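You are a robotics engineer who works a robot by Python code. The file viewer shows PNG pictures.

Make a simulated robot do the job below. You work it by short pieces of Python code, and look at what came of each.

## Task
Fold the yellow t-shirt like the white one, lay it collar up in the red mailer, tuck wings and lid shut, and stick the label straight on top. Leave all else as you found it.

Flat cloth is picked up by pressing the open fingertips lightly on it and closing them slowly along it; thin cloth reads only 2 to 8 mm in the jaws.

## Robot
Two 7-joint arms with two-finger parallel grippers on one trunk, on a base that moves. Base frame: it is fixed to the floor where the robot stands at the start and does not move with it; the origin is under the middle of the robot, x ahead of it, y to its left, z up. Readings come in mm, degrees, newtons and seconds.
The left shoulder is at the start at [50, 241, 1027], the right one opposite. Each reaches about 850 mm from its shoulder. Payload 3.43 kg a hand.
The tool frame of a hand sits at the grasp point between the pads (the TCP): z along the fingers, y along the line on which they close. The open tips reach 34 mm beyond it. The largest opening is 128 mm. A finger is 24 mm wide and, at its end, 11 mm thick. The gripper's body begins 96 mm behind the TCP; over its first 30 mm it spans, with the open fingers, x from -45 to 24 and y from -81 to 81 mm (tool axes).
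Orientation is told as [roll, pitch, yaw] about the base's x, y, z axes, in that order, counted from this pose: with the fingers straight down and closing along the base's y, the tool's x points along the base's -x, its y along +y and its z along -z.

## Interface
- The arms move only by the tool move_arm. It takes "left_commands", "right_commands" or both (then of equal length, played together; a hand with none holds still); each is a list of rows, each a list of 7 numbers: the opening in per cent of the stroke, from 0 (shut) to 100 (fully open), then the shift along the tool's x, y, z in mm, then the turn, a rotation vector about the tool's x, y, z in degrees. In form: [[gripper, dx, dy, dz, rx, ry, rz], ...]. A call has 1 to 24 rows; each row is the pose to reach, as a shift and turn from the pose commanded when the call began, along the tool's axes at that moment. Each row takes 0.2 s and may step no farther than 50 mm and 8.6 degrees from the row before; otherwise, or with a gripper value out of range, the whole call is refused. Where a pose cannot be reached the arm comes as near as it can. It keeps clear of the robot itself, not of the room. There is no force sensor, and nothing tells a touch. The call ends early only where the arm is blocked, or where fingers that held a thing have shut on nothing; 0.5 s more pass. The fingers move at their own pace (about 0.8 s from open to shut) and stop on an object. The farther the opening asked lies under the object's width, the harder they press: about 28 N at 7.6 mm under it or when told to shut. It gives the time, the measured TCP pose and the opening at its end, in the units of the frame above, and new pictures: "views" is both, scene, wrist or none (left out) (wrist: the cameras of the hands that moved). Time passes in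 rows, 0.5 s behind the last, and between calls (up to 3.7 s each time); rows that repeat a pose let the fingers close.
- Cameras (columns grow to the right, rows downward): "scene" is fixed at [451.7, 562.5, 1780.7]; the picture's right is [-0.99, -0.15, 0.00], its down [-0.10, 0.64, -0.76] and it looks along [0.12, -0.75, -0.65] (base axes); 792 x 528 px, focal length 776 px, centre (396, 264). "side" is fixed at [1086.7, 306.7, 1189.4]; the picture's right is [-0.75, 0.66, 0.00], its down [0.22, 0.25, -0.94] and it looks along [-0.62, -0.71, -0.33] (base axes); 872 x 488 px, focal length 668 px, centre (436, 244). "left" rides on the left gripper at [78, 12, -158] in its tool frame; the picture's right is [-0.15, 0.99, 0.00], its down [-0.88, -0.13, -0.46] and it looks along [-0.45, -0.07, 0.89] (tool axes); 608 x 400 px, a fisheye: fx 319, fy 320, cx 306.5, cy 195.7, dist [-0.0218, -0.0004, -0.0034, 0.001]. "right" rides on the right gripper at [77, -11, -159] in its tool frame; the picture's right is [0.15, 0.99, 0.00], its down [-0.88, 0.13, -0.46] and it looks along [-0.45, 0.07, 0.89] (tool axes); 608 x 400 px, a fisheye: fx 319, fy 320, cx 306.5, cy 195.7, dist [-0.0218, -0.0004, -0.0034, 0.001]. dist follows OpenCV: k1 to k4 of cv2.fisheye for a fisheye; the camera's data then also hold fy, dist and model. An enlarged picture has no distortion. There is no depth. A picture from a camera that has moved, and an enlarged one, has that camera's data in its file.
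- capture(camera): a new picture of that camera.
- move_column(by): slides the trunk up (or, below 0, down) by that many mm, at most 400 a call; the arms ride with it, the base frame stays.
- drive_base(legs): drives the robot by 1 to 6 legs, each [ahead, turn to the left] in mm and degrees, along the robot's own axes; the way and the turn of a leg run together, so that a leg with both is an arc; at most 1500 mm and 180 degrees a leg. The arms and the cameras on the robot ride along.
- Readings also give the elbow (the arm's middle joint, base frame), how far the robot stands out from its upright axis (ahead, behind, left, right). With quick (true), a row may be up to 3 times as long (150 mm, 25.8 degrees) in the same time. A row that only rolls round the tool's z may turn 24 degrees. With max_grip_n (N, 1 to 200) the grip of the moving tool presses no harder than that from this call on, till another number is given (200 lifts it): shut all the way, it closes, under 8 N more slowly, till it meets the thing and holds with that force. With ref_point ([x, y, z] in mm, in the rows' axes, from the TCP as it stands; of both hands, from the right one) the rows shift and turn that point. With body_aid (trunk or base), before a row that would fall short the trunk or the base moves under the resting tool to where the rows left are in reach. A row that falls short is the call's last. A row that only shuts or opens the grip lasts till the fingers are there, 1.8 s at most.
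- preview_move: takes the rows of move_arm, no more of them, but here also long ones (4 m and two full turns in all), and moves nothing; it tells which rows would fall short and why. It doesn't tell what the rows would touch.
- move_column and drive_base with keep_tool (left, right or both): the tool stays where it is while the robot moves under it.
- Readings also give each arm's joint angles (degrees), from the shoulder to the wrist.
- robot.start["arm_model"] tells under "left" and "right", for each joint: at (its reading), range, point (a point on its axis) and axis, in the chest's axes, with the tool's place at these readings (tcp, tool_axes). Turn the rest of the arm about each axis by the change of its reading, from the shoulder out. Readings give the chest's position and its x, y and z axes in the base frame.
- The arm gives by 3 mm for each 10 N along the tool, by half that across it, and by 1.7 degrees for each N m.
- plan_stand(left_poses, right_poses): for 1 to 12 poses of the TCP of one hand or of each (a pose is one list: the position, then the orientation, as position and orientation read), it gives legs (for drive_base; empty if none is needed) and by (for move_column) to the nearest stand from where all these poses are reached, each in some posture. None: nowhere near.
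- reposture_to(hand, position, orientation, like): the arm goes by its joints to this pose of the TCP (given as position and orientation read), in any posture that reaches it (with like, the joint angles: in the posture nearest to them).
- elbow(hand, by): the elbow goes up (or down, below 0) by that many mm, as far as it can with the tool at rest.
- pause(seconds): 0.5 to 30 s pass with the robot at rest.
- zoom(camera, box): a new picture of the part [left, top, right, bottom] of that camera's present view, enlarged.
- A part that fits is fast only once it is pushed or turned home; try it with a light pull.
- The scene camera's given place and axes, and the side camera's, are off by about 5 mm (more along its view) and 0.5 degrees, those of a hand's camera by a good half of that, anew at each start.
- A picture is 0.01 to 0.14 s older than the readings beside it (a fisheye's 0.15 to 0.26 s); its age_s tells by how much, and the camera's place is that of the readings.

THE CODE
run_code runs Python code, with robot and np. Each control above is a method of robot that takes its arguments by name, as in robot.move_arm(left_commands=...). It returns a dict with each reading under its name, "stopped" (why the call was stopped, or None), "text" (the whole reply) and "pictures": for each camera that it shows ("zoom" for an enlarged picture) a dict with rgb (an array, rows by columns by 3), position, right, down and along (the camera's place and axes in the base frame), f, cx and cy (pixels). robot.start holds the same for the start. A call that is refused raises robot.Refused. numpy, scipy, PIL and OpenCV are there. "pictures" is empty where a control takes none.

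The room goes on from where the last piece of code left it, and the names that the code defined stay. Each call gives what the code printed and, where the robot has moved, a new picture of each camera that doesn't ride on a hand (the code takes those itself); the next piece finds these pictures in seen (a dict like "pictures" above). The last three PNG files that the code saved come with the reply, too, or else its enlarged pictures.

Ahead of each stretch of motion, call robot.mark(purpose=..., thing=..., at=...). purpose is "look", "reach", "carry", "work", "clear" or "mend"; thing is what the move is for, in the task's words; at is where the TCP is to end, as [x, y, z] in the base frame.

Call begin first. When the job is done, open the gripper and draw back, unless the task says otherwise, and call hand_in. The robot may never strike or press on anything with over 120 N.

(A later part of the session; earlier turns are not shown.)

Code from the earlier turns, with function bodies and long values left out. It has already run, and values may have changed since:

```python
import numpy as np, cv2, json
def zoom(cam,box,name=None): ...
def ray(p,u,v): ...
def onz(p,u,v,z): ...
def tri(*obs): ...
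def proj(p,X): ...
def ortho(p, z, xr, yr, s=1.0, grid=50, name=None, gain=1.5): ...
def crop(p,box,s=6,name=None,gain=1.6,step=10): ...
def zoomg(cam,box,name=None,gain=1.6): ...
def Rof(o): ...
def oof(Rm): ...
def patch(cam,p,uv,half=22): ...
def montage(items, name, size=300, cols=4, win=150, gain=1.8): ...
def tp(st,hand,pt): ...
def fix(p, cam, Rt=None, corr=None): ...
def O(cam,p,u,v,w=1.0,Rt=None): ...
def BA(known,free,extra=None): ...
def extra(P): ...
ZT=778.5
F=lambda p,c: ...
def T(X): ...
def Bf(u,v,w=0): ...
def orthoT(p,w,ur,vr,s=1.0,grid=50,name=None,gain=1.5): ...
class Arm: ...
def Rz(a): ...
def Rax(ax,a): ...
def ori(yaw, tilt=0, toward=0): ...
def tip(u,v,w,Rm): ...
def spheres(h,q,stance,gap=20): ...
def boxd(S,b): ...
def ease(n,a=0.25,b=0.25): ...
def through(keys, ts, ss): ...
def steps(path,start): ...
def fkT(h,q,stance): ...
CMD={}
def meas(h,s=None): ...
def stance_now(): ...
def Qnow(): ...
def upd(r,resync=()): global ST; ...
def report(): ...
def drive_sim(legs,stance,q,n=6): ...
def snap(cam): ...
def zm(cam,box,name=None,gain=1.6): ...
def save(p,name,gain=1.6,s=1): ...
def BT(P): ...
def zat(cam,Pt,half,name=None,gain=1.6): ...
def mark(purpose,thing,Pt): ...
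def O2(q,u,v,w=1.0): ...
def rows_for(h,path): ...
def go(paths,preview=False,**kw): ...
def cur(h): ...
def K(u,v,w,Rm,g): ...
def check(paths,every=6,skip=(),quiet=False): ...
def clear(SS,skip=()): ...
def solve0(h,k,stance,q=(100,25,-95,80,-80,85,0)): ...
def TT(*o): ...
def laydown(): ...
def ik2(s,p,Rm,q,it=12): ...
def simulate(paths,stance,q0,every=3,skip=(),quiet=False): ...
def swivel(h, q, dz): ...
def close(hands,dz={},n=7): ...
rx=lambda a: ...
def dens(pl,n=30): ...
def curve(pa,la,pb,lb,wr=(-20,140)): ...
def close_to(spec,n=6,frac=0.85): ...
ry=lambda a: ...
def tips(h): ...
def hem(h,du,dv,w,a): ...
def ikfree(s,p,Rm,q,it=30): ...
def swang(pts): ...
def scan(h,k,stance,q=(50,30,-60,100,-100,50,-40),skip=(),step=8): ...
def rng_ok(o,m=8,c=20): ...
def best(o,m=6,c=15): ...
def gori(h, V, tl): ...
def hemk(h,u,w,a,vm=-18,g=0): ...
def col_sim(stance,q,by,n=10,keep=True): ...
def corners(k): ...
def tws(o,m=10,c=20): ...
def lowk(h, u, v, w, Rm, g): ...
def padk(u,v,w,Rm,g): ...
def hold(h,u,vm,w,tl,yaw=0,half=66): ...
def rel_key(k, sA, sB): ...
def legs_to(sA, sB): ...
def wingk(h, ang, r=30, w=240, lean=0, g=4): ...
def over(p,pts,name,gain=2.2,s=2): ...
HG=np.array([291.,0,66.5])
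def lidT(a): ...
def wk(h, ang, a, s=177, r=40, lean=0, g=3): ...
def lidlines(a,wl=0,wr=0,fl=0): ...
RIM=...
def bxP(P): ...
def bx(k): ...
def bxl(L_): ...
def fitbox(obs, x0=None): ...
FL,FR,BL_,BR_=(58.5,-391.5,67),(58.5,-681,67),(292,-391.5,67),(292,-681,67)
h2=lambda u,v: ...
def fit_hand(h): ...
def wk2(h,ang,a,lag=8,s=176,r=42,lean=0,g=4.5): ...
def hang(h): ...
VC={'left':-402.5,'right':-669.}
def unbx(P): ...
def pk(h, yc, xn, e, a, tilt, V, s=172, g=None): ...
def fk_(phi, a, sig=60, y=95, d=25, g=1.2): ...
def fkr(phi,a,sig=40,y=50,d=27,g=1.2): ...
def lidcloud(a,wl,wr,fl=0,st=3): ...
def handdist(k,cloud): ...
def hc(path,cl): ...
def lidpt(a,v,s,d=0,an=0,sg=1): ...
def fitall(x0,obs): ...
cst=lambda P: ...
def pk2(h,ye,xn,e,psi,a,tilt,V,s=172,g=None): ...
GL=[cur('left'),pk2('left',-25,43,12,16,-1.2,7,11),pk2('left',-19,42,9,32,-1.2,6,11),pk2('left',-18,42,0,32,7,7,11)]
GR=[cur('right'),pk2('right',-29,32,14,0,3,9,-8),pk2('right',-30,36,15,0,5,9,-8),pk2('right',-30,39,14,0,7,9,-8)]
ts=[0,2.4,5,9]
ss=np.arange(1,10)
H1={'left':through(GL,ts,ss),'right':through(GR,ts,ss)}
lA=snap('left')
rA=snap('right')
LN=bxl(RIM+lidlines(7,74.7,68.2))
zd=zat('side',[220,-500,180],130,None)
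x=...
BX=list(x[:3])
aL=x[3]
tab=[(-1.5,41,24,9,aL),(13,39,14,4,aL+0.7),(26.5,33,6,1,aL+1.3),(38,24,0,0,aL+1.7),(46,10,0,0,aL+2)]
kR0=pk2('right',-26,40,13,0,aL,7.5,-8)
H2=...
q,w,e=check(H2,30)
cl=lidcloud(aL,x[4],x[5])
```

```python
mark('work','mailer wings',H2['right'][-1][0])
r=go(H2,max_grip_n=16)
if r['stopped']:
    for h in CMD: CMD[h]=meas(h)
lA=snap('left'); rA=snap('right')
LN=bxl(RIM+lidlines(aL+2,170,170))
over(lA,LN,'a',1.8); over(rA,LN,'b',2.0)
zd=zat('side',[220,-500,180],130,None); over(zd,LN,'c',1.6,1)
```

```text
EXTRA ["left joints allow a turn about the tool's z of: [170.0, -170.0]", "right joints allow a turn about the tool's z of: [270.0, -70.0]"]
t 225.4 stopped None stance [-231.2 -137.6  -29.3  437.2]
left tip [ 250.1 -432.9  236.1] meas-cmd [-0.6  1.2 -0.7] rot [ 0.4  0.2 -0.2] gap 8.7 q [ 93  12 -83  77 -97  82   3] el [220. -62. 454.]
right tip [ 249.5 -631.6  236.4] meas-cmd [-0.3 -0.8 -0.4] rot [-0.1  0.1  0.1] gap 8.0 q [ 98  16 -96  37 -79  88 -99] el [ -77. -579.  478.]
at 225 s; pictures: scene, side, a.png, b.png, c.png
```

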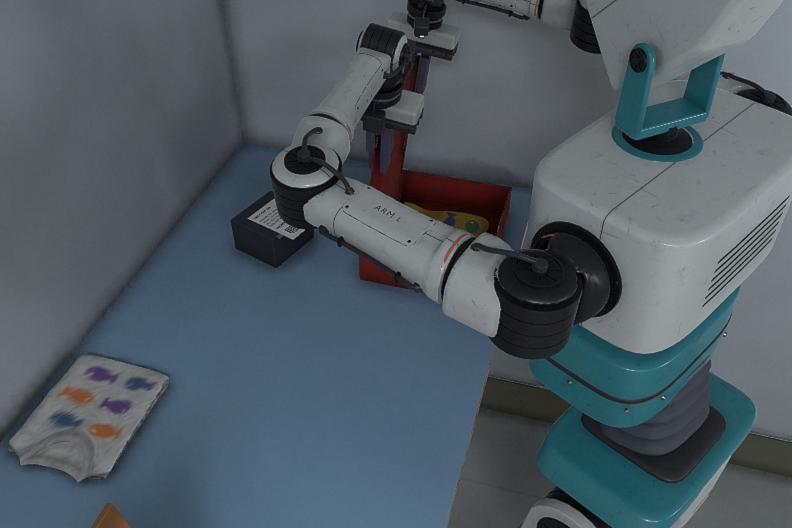

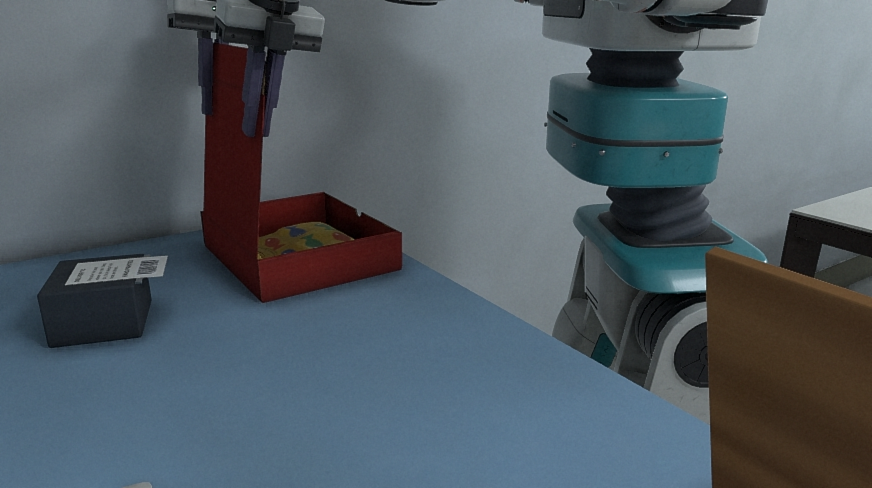

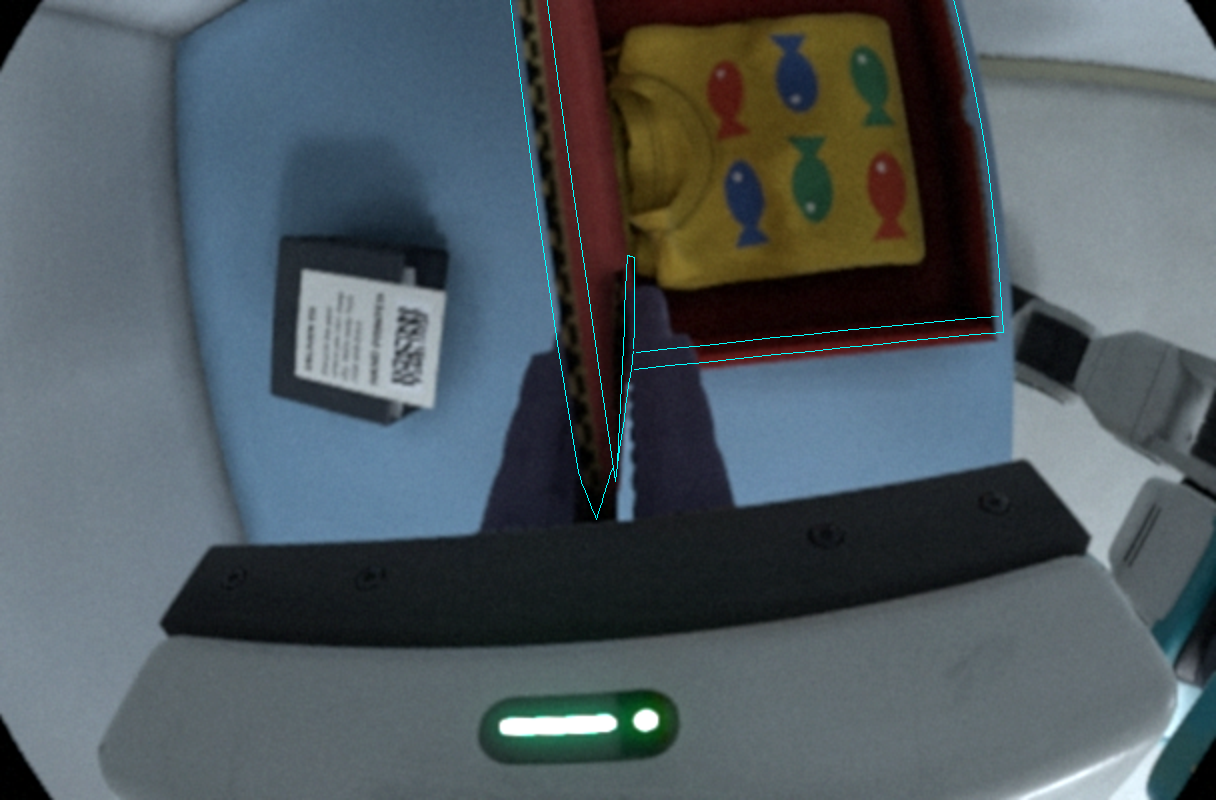

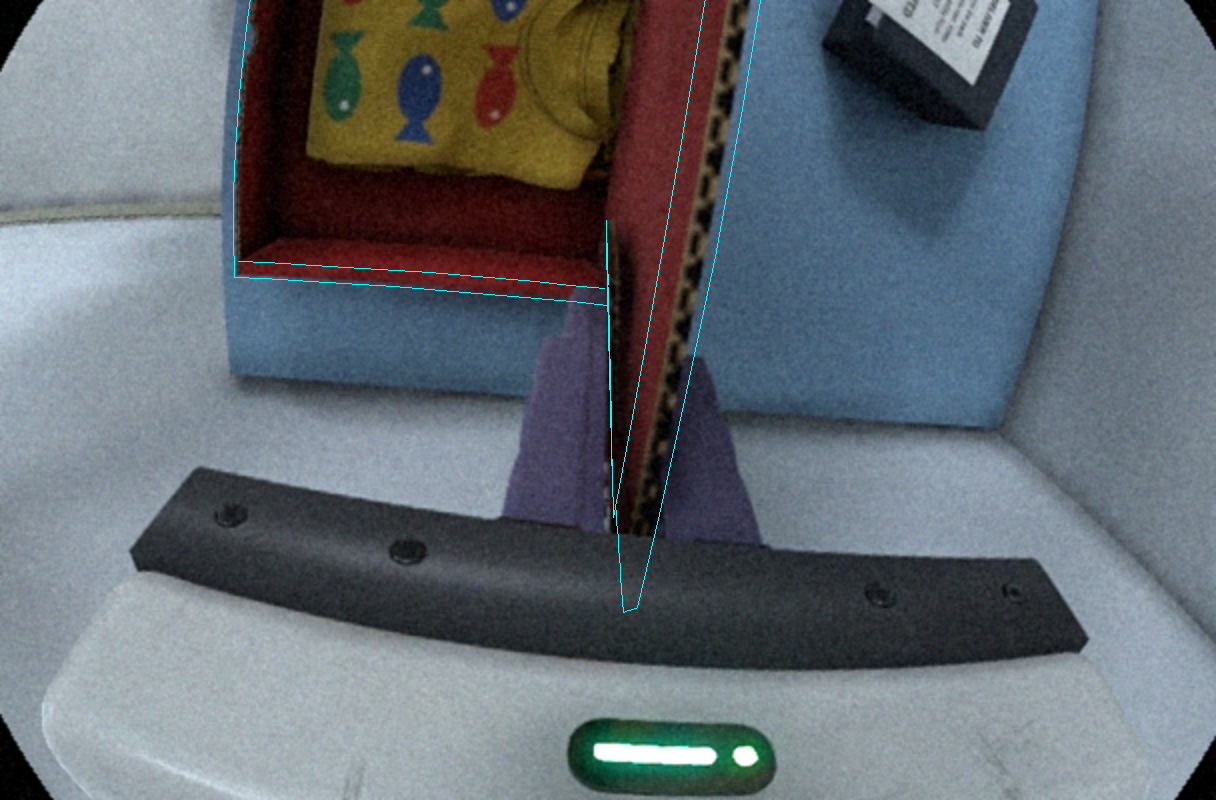

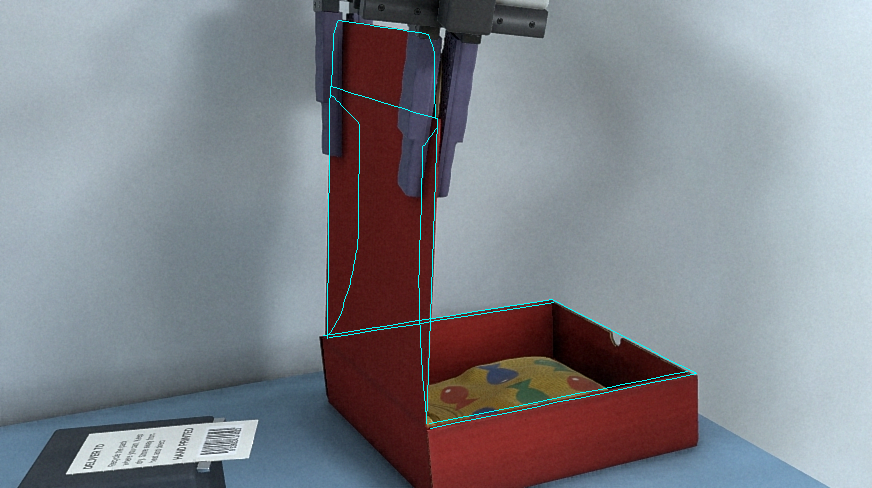

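```python
BX=fitbox([(lA,h2(996,338),FL),(rA,h2(237,279),FR),(zd,(698,375),FL),(zd,(429,431),BL_),(zd,(320,338),BR_),(zd,(552,300),FR)])
for h in CMD:
    p,Rm=meas(h); t=unbx(p+34*Rm[:,2]); print(h,'lid angle',np.degrees(np.arctan2(291-t[0]-2.7,t[2]-66.5)).round(1))
def fkr(phi,a,sig=18,y=120,d=22,g=1.2,up=0):
    Rf=ry(a+phi); c=HG+ry(a)@np.array([0,0,227.+up]); t=c+Rf@np.array([0,0,d]); t[1]=-407-y
    return bx(K(*t,Rf@ori(-90,sig,90),g))
aF=9
def rel(h,V): return [pk2(h,ye,xn,0,0,7.5,7.5,V) for ye,xn in((44,18),(38,32),(31,45),(27,58))]
RLs={'left':rel('left',16),'right':rel('right',3)}
kw=K(330,-300,190,Rz(75)@ori(90,0,0),100); kw=K(330,-310,190,ori(0,20,-90)@Rz(0)@np.eye(3) if False else Rax([1,0,0],-20)@ori(180),100)
print(np.round(kw[1],2))
def fsh(k,dx,g): return (k[0]+ry(aF)@[-dx,0,0],k[1],g)
I1={'right':RLs['right']+through([RLs['right'][-1],pk2('right',55,58,0,0,8,8,-4,s=226),fsh(fkr(0,aF),12,27),fkr(0,aF,g=6)],[0,1,2,2.7],ease(10,0.1,0.2)*2.7)+[fkr(0,aF)]*2,
    'left':RLs['left']+through([RLs['left'][-1],pk2('left',-30,62,8,-8,7.5,7,18,s=180),K(285,-315,222,Rz(45)@gori('left',16,4),85),kw],[0,1,2,3],ease(14,0.1,0.2)*3)}
q,w,e=check(I1,3)
for sig,y in((10,125),(18,120),(24,110)):
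    F1={'right':[fkr(x,aF,sig,y) for x in np.r_[np.linspace(0,106,16),np.linspace(106,30,10)]]}
    print('---',sig); q2,w,e=simulate(F1,stance_now(),q,3)
```

```text
fit [-14.2   6.4  -0.3] res mm [ 3.  -0.3  0.1 -2.7 -2.1 -0.2 -0.4 -0.9  0.3 -1.8 -1.4 -0.4]
left lid angle 8.2
right lid angle 8.1
[[ 1.  -0.   0. ]
 [-0.  -0.9 -0.3]
 [ 0.   0.3 -0.9]]
right 16 max step [33.9  6.7]
left 18 max step [19.6 12.3]
0  l e0/0 q[ 93  13 -83  79 -98  82   4] el[223 -56 454] r e0/0 q[ 98  18 -96  40 -79  87 -98] el[ -83 -585  479] [(50, 'l.cam-r.cam'), (78, 'r.wrist-wall')]
3  l e0/0 q[ 92  16 -84  87 -98  83   9] el[228 -41 452] r e0/0 q[ 99  23 -96  46 -79  87 -97] el[-104 -605  479] [(61, 'r.wrist-wall'), (83, 'l.cam-r.cam')]
6  l e0/0 q[ 93  25 -83  99 -99  83  17] el[238   5 453] r e0/0 q[105  25 -97  58 -81  89 -87] el[-118 -610  508] [(90, 'l.cam-r.cam'), (99, 'r.body-wall')]
9  l e0/0 q[  93   29  -83  104 -101   86   34] el[240  27 453] r e0/0 q[104  24 -90  59 -71  91 -83] el[-112 -605  507] [(99, 'l.cam-r.cam'), (113, 'r.upper-wall')]
12  l e0/0 q[  91   29  -84   96 -102   89   53] el[240  26 447] r e0/0 q[102  21 -88  52 -67  92 -87] el[ -98 -595  501] [(119, 'r.wrist-wall'), (156, 'l.finger-box')]
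15  l e0/0 q[ 84  35 -78  86 -95  82  70] el[240  57 415] r e0/0 q[102  20 -88  51 -67  92 -87] el[ -96 -593  501] [(119, 'r.wrist-wall'), (150, 'l.finger-box')]
17  l e0/0 q[ 82  36 -76  84 -93  79  76] el[239  66 405] r e0/0 q[102  20 -88  51 -67  92 -87] el[ -96 -593  501] [(119, 'r.wrist-wall'), (148, 'l.finger-disp')]
worst (50, 'l.cam-r.cam') ik err 0.0
--- 10
0  r e0/0 q[105  20 -91  56 -72  91 -82] el[ -98 -590  514] [(128, 'r.upper-wall'), (144, 'l.finger-disp')]
3  r e0/0 q[102  41 -89  90 -81  67 -72] el[-188 -655  490] [(63, 'r.upper-wall'), (144, 'l.finger-disp')]
6  r e0/0 q[  95   57  -90  111 -100   42  -64] el[-264 -680  454] [(38, 'r.upper-wall'), (144, 'l.finger-disp')]
9  r e0/0 q[  74   65  -83  119 -145   20  -38] el[-313 -681  398] [(37, 'r.upper-wall'), (144, 'l.finger-disp')]
12  r e0/0 q[  20   50  -35  114 -159    4  -59] el[-343 -616  248] [(102, 'r.upper-wall'), (126, 'r.body-box')]
15  r e0/0 q[  14   36  -33   96 -163  -28  -72] el[-319 -562  191] [(58, 'r.body-box'), (120, 'r.wrist-table')]
18  r e0/0 q[  17   47  -33  111 -158   -2  -65] el[-342 -603  232] [(111, 'r.body-box'), (115, 'r.upper-wall')]
21  r e0/0 q[  49   60  -53  119 -132   28  -61] el[-317 -666  336] [(52, 'r.upper-wall'), (144, 'l.finger-disp')]
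24  r e0/0 q[  73   50  -60  108 -105   62  -69] el[-237 -671  386] [(47, 'r.upper-wall'), (144, 'l.finger-disp')]
25  r e0/0 q[  79   44  -61  100 -100   72  -70] el[-204 -664  403] [(54, 'r.upper-wall'), (144, 'l.finger-disp')]
worst (35, 'r.upper-wall') ik err 0.1
--- 18
0  r e0/0 q[102  20 -88  51 -67  92 -87] el[ -96 -593  501] [(119, 'r.wrist-wall'), (144, 'l.finger-disp')]
3  r e0/0 q[ 98  42 -85  85 -74  68 -81] el[-189 -658  473] [(60, 'r.upper-wall'), (144, 'l.finger-disp')]
6  r e0/0 q[ 89  57 -84 105 -85  42 -81] el[-266 -681  437] [(37, 'r.upper-wall'), (144, 'l.finger-disp')]
9  r e0/0 q[  76   65  -85  113 -100   11  -83] el[-314 -681  403] [(37, 'r.upper-wall'), (144, 'l.finger-disp')]
12  r e0/0 q[  50   62  -72  108 -119  -15  -85] el[-323 -667  339] [(51, 'r.upper-wall'), (126, 'r.body-box')]
15  r e0/0 q[  44   51  -75   91 -129  -45  -88] el[-287 -644  288] [(61, 'r.body-box'), (74, 'r.upper-wall')]
18  r e0/0 q[  48   61  -73  105 -121  -21  -86] el[-319 -663  329] [(55, 'r.upper-wall'), (112, 'r.body-box')]
21  r e0/0 q[  82   65  -93  113 -101    9  -80] el[-312 -682  416] [(36, 'r.upper-wall'), (144, 'l.finger-disp')]
24  r e0/0 q[ 99  55 -94 102 -78  42 -82] el[-255 -678  466] [(40, 'r.upper-wall'), (144, 'l.finger-disp')]
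25  r e0/0 q[102  49 -94  95 -73  53 -82] el[-227 -670  481] [(48, 'r.upper-wall'), (144, 'l.finger-disp')]
worst (35, 'r.upper-wall') ik err 0.1
--- 24
0  r e0/0 q[100  20 -86  47 -64  93 -90] el[ -94 -593  492] [(102, 'r.wrist-wall'), (144, 'l.finger-disp')]
3  r e0/0 q[ 95  42 -82  82 -69  69 -87] el[-186 -658  462] [(60, 'r.upper-wall'), (144, 'l.finger-disp')]
6  r e0/0 q[ 85  56 -79 101 -75  44 -92] el[-262 -680  424] [(38, 'r.upper-wall'), (144, 'l.finger-disp')]
9  r e0/0 q[  66   63  -73  109  -69   18 -117] el[-310 -678  380] [(40, 'r.upper-wall'), (144, 'l.finger-disp')]
12  r e0/0 q[  24   49  -33  104  -45   21 -171] el[-327 -618  249] [(100, 'r.upper-wall'), (126, 'r.body-box')]
15  r e96/21 q[   9  -19   26   92  -96   81 -172] el[-204 -324  147] [(-12, 'r.fore-trunk'), (11, 'r.body-box')]
18  r e0/0 q[  14    2   13  102  -95   66 -159] el[-230 -430  141] [(90, 'r.fore-trunk'), (103, 'r.wrist-wall')]
21  r e0/0 q[  25   13    4  109 -114   78 -119] el[-211 -504  172] [(103, 'r.wrist-wall'), (144, 'l.finger-disp')]
24  r e0/0 q[  47   16   -7   98 -118   99  -96] el[-146 -559  247] [(103, 'r.wrist-wall'), (144, 'l.finger-disp')]
25  r e0/0 q[  54   16  -10   91 -119  105  -92] el[-123 -566  277] [(103, 'r.wrist-wall'), (144, 'l.finger-disp')]
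worst (-23, 'r.fore-trunk') ik err 185.4
at 225 s; pictures: none, as the robot has not moved
```

```python
SG=15
kw=K(318,-305,200,Rax([1,0,0],-20)@ori(150),90)
mid=through([RLs['left'][-1],kw],[0,1],[0.2,0.58])
I1={'right':RLs['right']+through([RLs['right'][-1],pk2('right',55,56,0,0,8,8,-4,s=228),fsh(fkr(0,aF,SG),12,27),fkr(0,aF,SG,g=6)],[0,1,2,2.7],ease(10,0.1,0.2)*2.7)+[fkr(0,aF,SG)]*2,
    'left':RLs['left']+through([RLs['left'][-1],K(228,-358,242,mid[0][1],74),K(268,-318,228,mid[1][1],84),kw],[0,0.3,0.6,1],ease(12,0.1,0.2))}
cl=lidcloud(8,97,97)
for h in I1: print(h,[(float(a),b) for a,b in hc(I1[h][3:],cl)])
q,w,e=check(I1,30)
r=go(I1,True)
```

```text
right [(1.2, 'wingr'), (0.5, 'lid'), (-0.3, 'lid'), (-0.3, 'flap'), (-0.0, 'flap'), (-1.3, 'flap'), (-3.5, 'flap'), (-5.0, 'flap'), (-5.0, 'flap'), (-4.1, 'flap'), (-3.5, 'flap'), (-5.8, 'flap'), (-5.8, 'flap')]
left [(1.2, 'wingl'), (1.9, 'wingl'), (5.6, 'wingl'), (18.2, 'wingl'), (28.9, 'wingl'), (35.7, 'wingl'), (40.6, 'wingl'), (41.1, 'wingl'), (40.3, 'wingl'), (42.3, 'wingl'), (48.5, 'wingl'), (53.4, 'wingl'), (54.8, 'wingl')]
right 16 max step [34.5  5.8]
left 16 max step [21.8  7.5]
0  l e0/0 q[ 93  13 -83  79 -98  82   4] el[223 -56 454] r e0/0 q[ 98  18 -96  40 -79  87 -98] el[ -83 -585  479] [(50, 'l.cam-r.cam'), (78, 'r.wrist-wall')]
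15  l e0/0 q[ 84  38 -78  88 -91  78  48] el[239  75 415] r e0/0 q[103  20 -89  53 -69  92 -85] el[ -97 -592  506] [(126, 'r.upper-wall'), (155, 'l.finger-box')]
worst (50, 'l.cam-r.cam') ik err 0.1
preview: every row is in reach
at 225 s; pictures: scene, side
```

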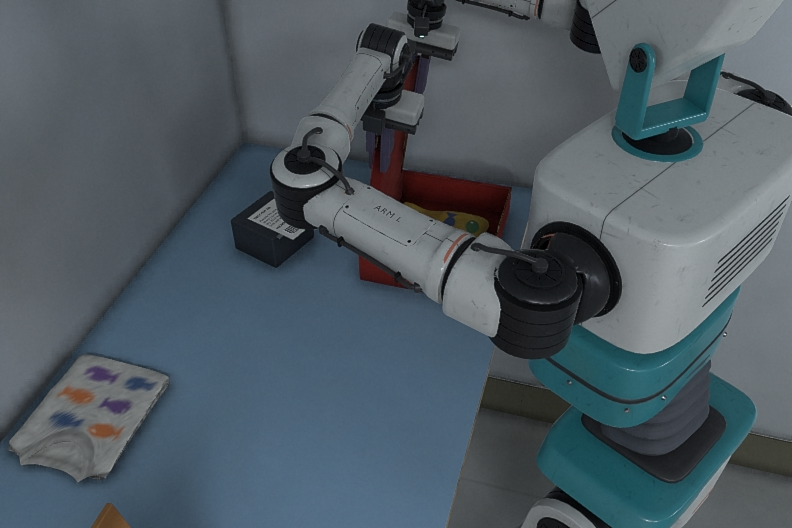

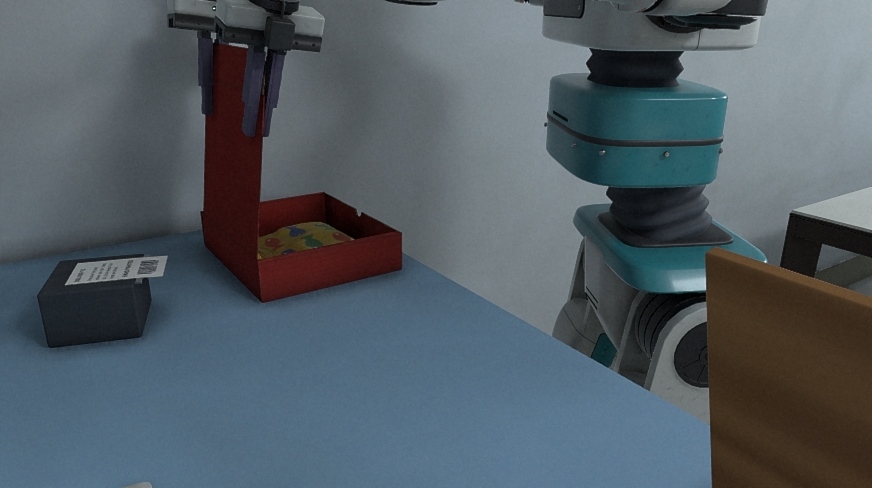

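```python
def rel(h,V): return [pk2(h,ye,xn,0,0,7.5,7.5,V) for ye,xn in((44,18),(38,33),(31,48),(27,64))]
RLs={'left':rel('left',16),'right':rel('right',3)}
I1={'right':RLs['right']+through([RLs['right'][-1],pk2('right',55,60,0,0,8,8,-4,s=228),fsh(fkr(0,aF,SG),12,27),fkr(0,aF,SG,g=6)],[0,1,2,2.7],ease(10,0.1,0.2)*2.7)+[fkr(0,aF,SG)]*2,
    'left':RLs['left']+through([RLs['left'][-1],K(222,-358,242,mid[0][1],78),K(266,-318,228,mid[1][1],86),kw],[0,0.3,0.6,1],ease(12,0.2,0.2))}
for h in I1: print(h,steps(I1[h],cur(h)))
mark('reach','mailer lid (front flap)',I1['right'][-1][0])
r=go(I1,max_grip_n=20)
if r['stopped']:
    for h in CMD: CMD[h]=meas(h)
lA=snap('left'); rA=snap('right')
LN=bxl(RIM+lidlines(aF,95,95))
over(lA,LN,'a',1.8); over(rA,LN,'b',2.0)
zd=zat('side',[220,-500,180],130,None); over(zd,LN,'c',1.6,1)
```

```text
right (np.float64(34.564379631378785), np.float64(5.7914714850236155))
left (np.float64(24.520792907956682), np.float64(7.940048555955279))
EXTRA ["left joints allow a turn about the tool's z of: [220.0, -120.0]", "right joints allow a turn about the tool's z of: [270.0, -80.0]"]
t 229.2 stopped None stance [-231.1 -137.6  -29.3  439.1]
left tip [ 318.4 -305.1  199.7] meas-cmd [ 0.4 -0.2 -0.2] rot [ 0.2 -0.1 -0.1] gap 89.9 q [ 84  38 -78  88 -92  79  48] el [239.  74. 414.]
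right tip [ 238.3 -520.5  312.5] meas-cmd [0.4 0.3 0. ] rot [ 0.2 -0.1 -0.1] gap 2.2 q [103  21 -90  53 -68  91 -85] el [ -97. -593.  508.]
at 229 s; pictures: scene, side, a.png, b.png, c.png
```

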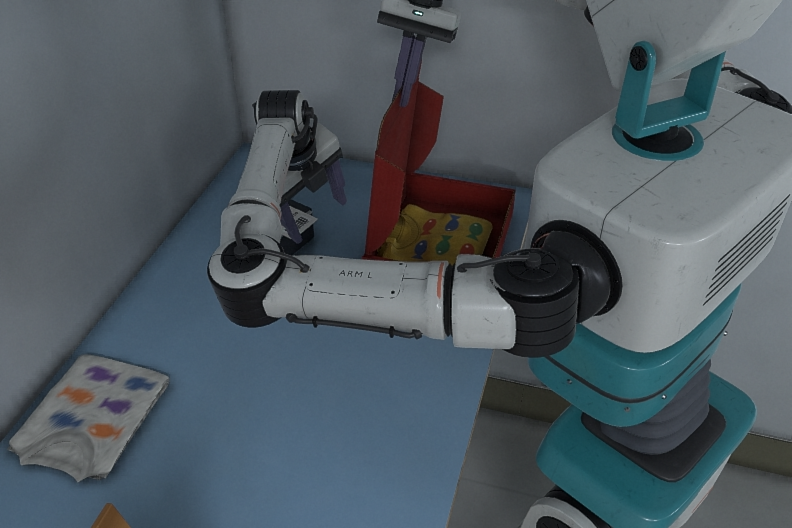

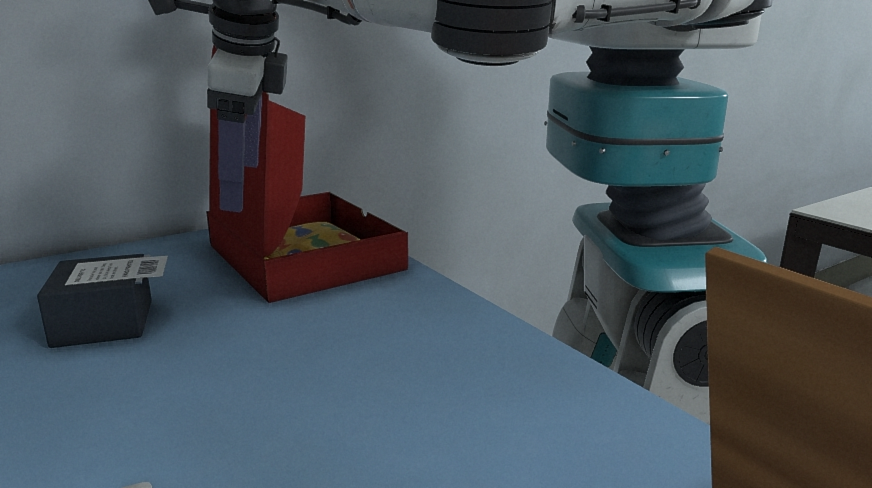

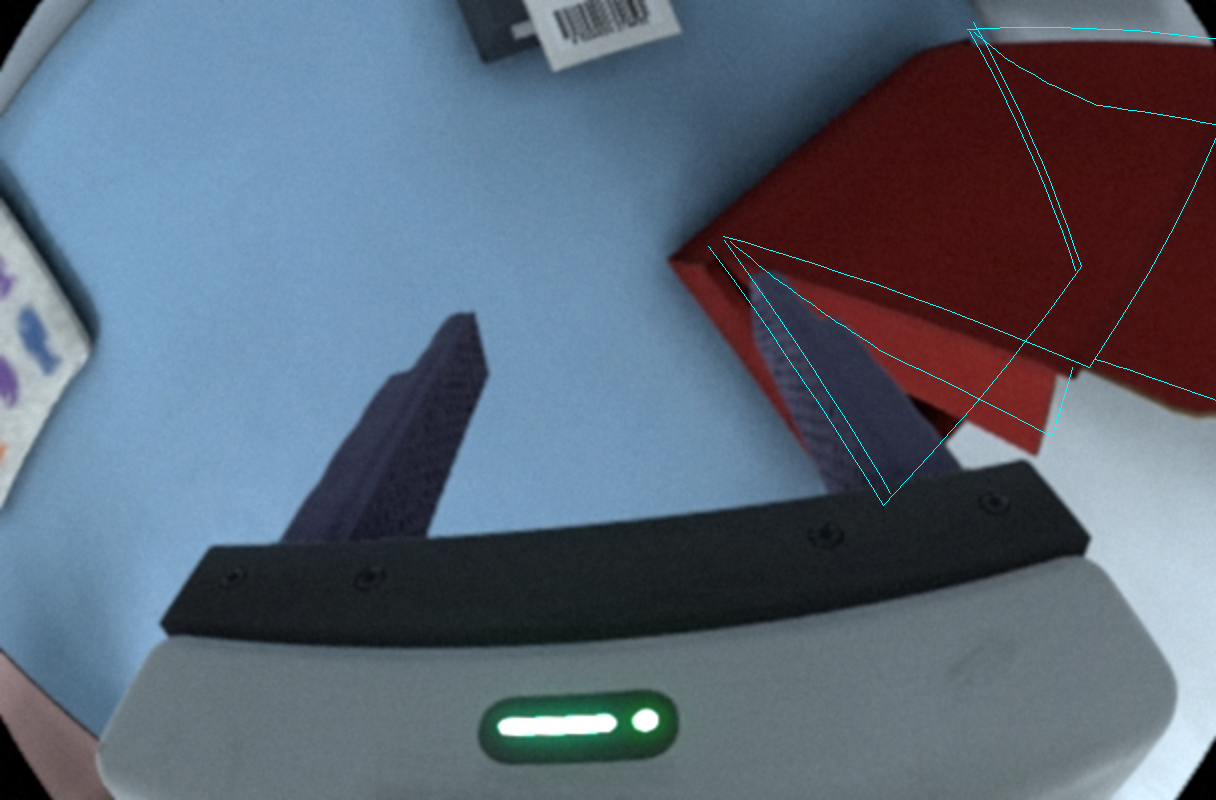

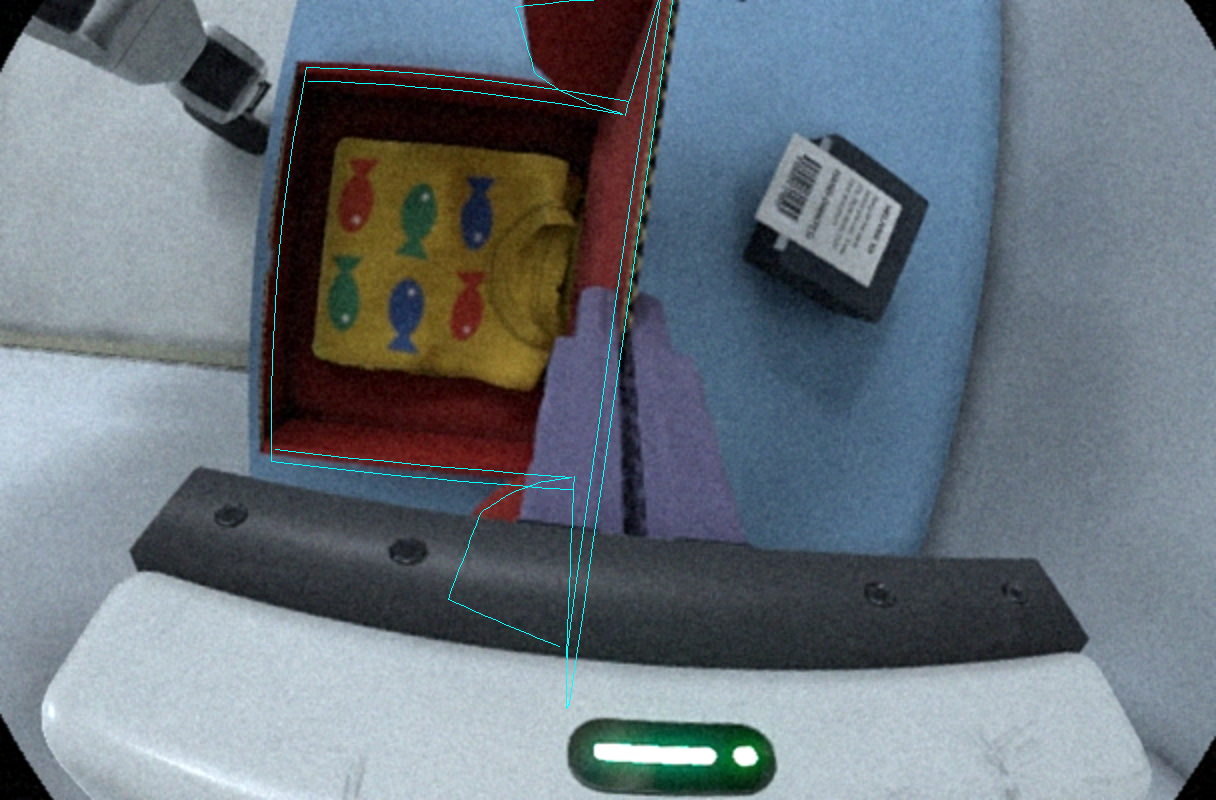

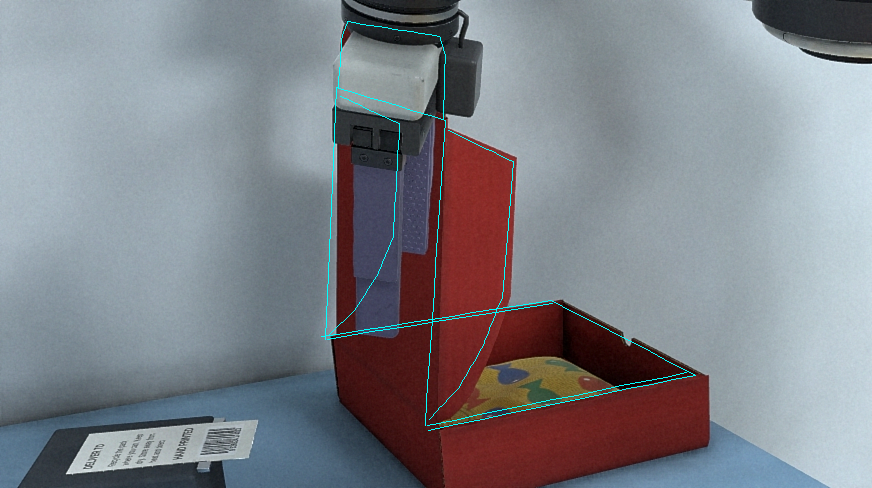

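```python
zs=zat('scene',[190,-530,170],110,'a',1.7)
z2=zm('right',[200,0,360,160],'b',2.2)
z1=zm('left',[420,90,608,278],'c',2.2)
```

```text
at 229 s; pictures: a.png, b.png, c.png
```

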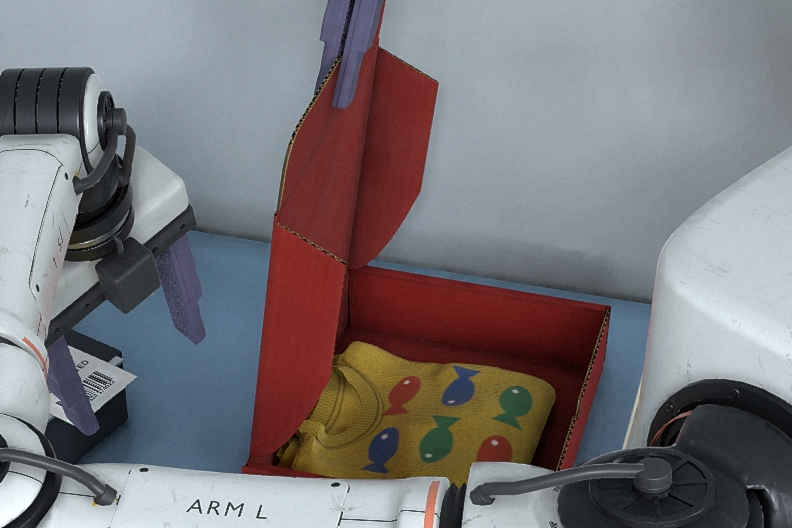

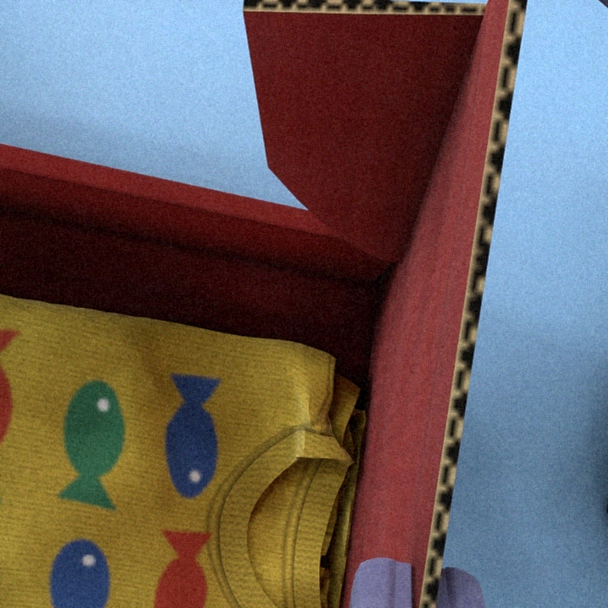

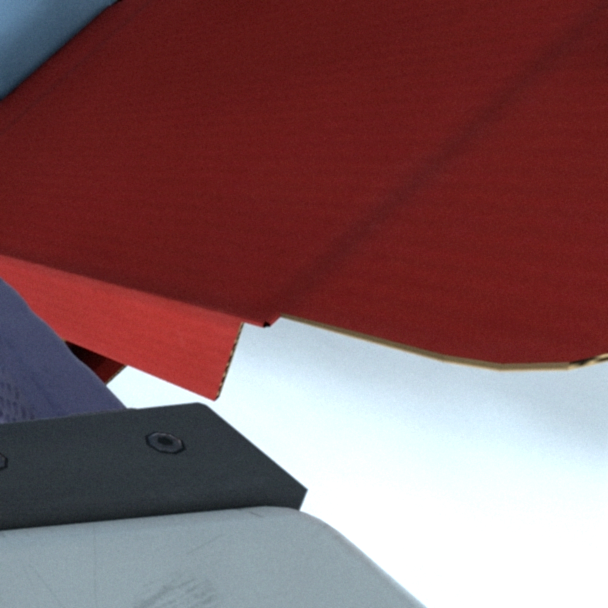

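```python
obs=[(zd,(708,376),cst(FL)),(zd,(441,433),cst(BL_)),(zd,(332,338),cst(BR_)),(zd,(562,300),cst(FR)),(rA,h2(298,62),cst(FL)),(rA,h2(260,453),cst(FR)),(zs,(611,306),cst(FR)),
  (z1,(267,326),lambda x:lidpt(x[3],-402,228)),(zd,(447,120),lambda x:lidpt(x[3],-402,228)),(zs,(381,43),lambda x:lidpt(x[3],-669.5,224)),
  (z1,(217,399),lambda x:lidpt(x[3],VC['left'],202,x[6],x[4],1)),(z2,(245,5),lambda x:lidpt(x[3],VC['left'],202,x[6],x[4],1)),(zd,(517,158),lambda x:lidpt(x[3],VC['left'],202,x[6],x[4],1)),(zs,(347,264),lambda x:lidpt(x[3],VC['left'],202,x[6],x[4],1)),
  (zs,(438,83),lambda x:lidpt(x[3],VC['right'],202,x[6],x[5],-1))]
x=fitall([-25,8,0,7,90,90,54],obs)
print('Ltip',TT((z1,217,399),(z2,245,5),(zd,517,158),(zs,347,264)))
print('Lroot',TT((z1,243,323),(z2,487,8),(zd,448,129),(zs,277,220)))
for w in (262,266,270): print('Rtip',w,np.round(T(onz(zs,438,83,ZT+w)),1),'Rroot',np.round(T(onz(zs,380,47,ZT+w+23)),1))
z3=zm('right',[200,190,300,290],'a',2.2)
```

```text
fit [-22.4  12.8  -0.5   7.   92.2  88.6  53.4] res [-0.5 -0.5  0.  -2.1 -0.4 -1.8 -0.7 -0.1  0.5 -3.1  0.6 -0.2 -0.1 -0.7  3.   1.1  0.7  0.1 -1.6  0.5  3.5 -1.4 -0.1 -3.  -1.4  1.1 -0.9  0.8  1.1  0.5]
Ltip (array([ 191.6, -392.3,  260.2]), [2.3, 1.8, 1.4, 1.0])
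Lroot (array([ 242.1, -392.4,  285.8]), [3.2, 1.5, 0.6, 2.3])
Rtip 262 [ 190.6 -655.8  262. ] Rroot [ 239.8 -659.1  285. ]
Rtip 266 [ 189.  -648.7  266. ] Rroot [ 237.9 -651.8  289. ]
Rtip 270 [ 187.4 -641.7  270. ] Rroot [ 236.  -644.5  293. ]
at 229 s; pictures: a.png
```

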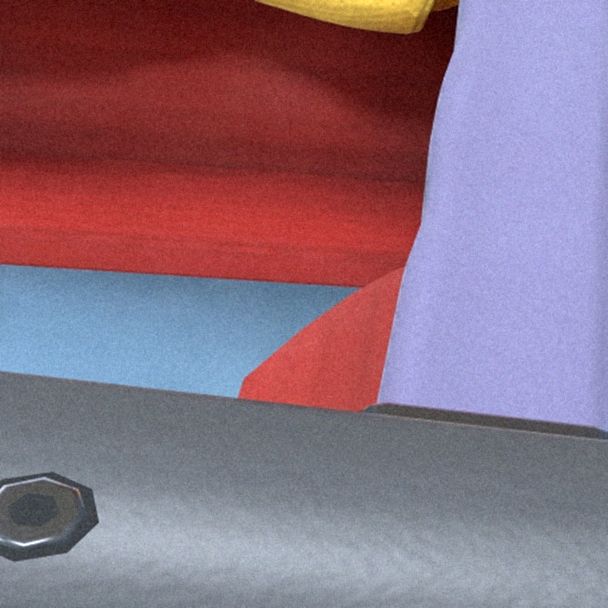

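```python
BXold=list(BX); BX=[-22.4,12.8,-0.5]
ps=snap('scene'); pS=snap('side'); pl=snap('left'); pr=snap('right')
L=bxl(RIM)+bxl(lidlines(7,92,89,0)) if isinstance(RIM[0][0],(tuple,list,np.ndarray)) else bxl([RIM])+bxl(lidlines(7,92,89,0))
over(pS,L,'a',1.5,2); over(ps,L,'b',1.5,2); over(pl,L,'c',1.8,2)
report()
print(cur('right')[0]+34*cur('right')[1][:,2], fkr(0,7,15)[0]+34*fkr(0,7,15)[1][:,2])
```

```text
t 229.2 stopped None stance [-231.1 -137.6  -29.3  439.1]
left tip [ 318.4 -305.1  199.7] meas-cmd [ 0.4 -0.2 -0.2] rot [ 0.2 -0.1 -0.1] gap 89.9 q [ 84  38 -78  88 -92  79  48] el [239.  74. 414.]
right tip [ 238.3 -520.5  312.5] meas-cmd [0.4 0.3 0. ] rot [ 0.2 -0.1 -0.1] gap 2.2 q [103  21 -90  53 -68  91 -85] el [ -97. -593.  508.]
[ 237.9 -521.   312.4] [ 238.3 -514.9  313.6]
at 229 s; pictures: a.png, b.png, c.png
```

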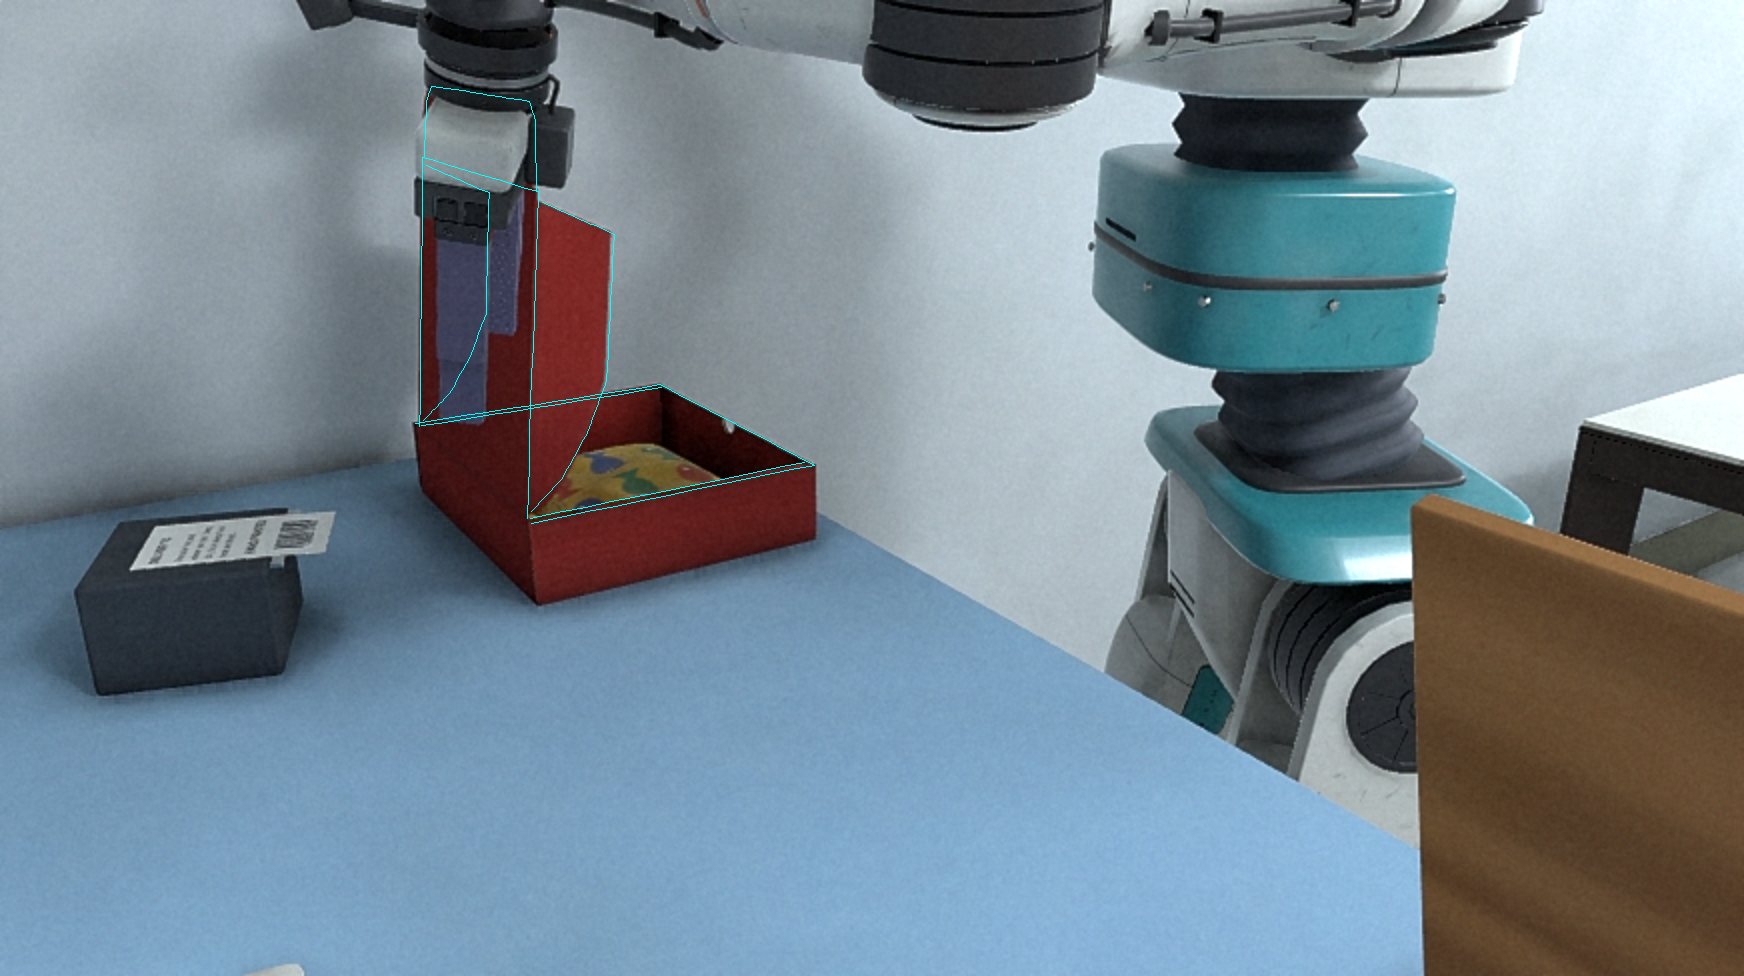

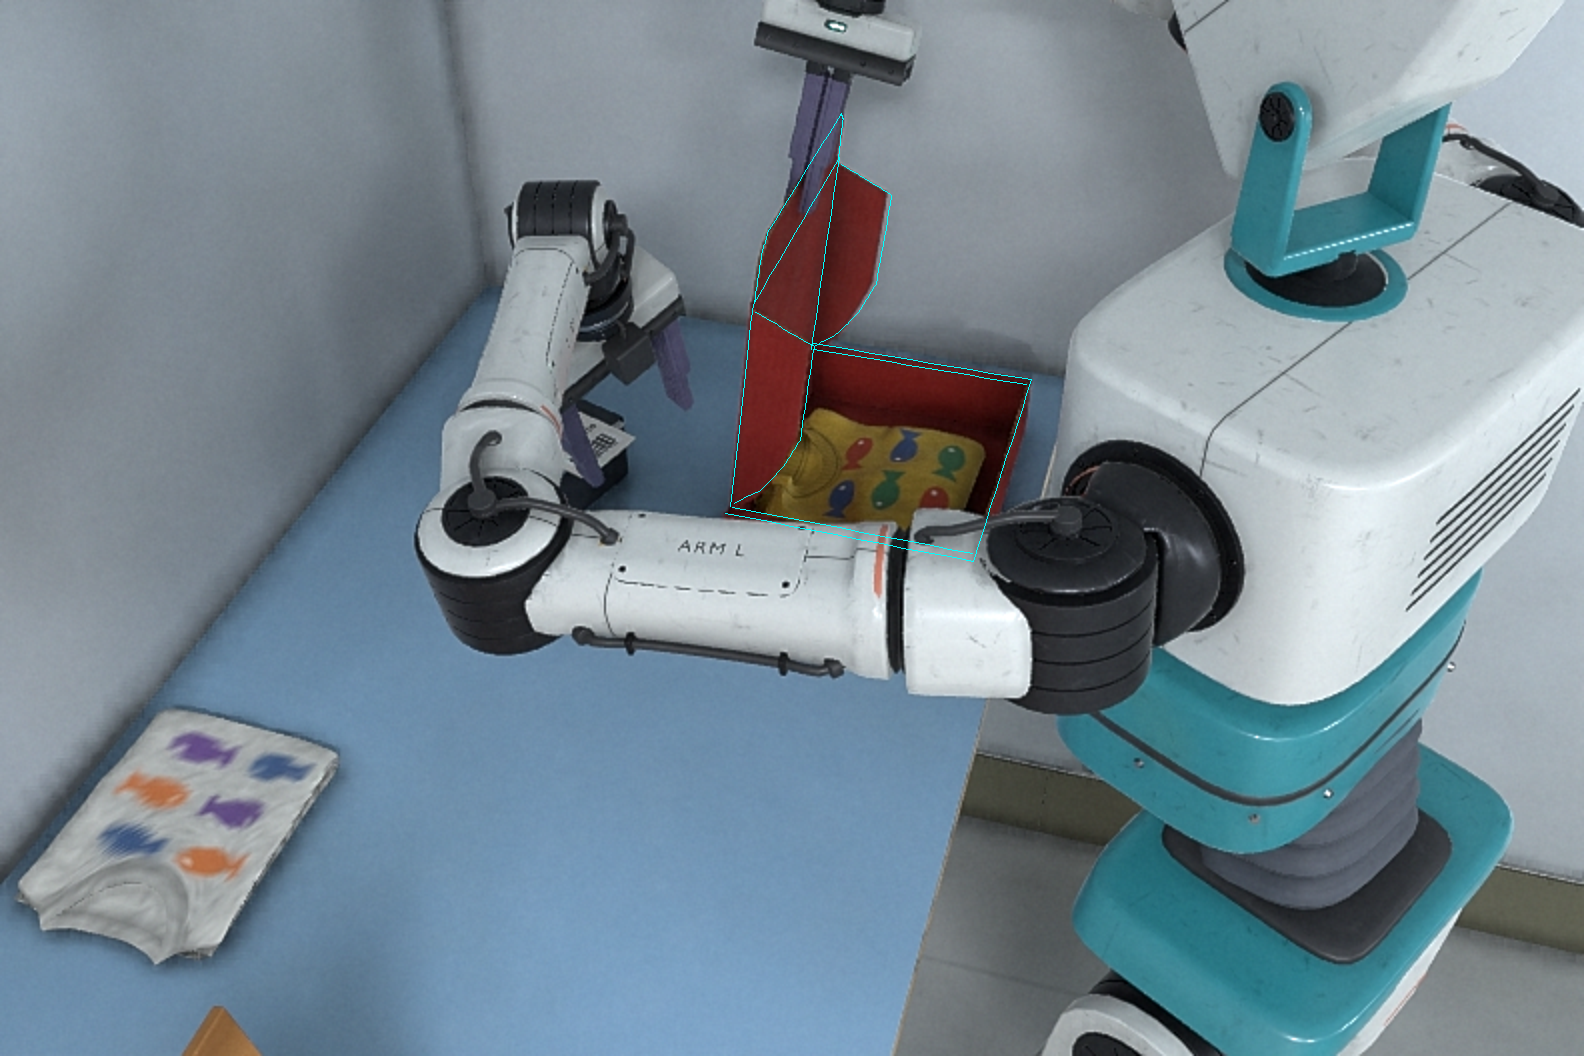

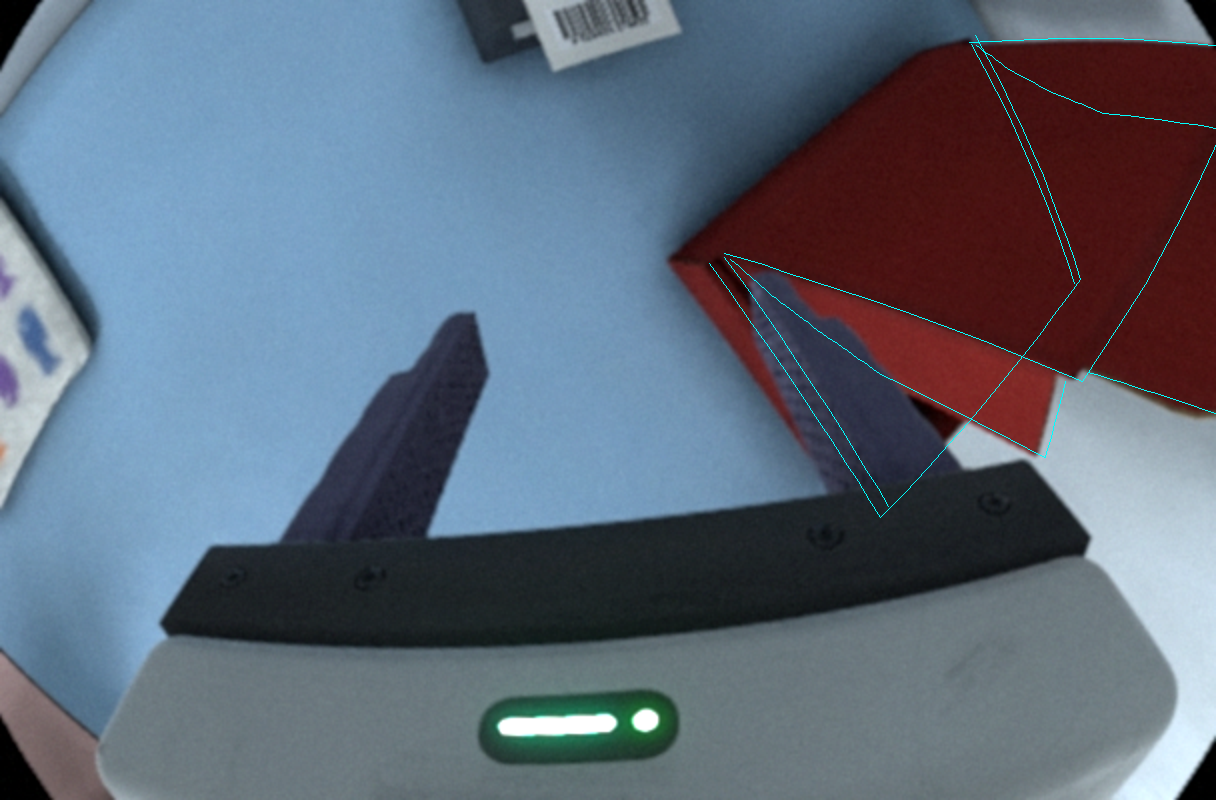

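```python
S0=stance_now(); Q0=Qnow()
def stopk(beta,lam,g,vnear,ub=291.,wlow=10):
    Rm=ry(-lam)@Rax([1,0,0],-beta)@ori(180)
    k=K(0,0,0,Rm,g); c=corners(k)
    return K(ub-c[:,0].min(),vnear-c[:,1].max(),wlow-c[:,2].min(),Rm,g)
k=stopk(25,8,90,-420); print(k[1][:,2],k[1][:,0]); print(corners(k).round())
```

```text
[-0.1 -0.4 -0.9] [ 1.  -0.  -0.1]
[[ 292. -430.   18.]
 [ 291. -420.   13.]
 [ 297. -512.   56.]
 [ 298. -522.   60.]
 [ 315. -430.   15.]
 [ 315. -420.   10.]
 [ 321. -512.   52.]
 [ 321. -522.   57.]]
at 229 s; pictures: none, as the robot has not moved
```

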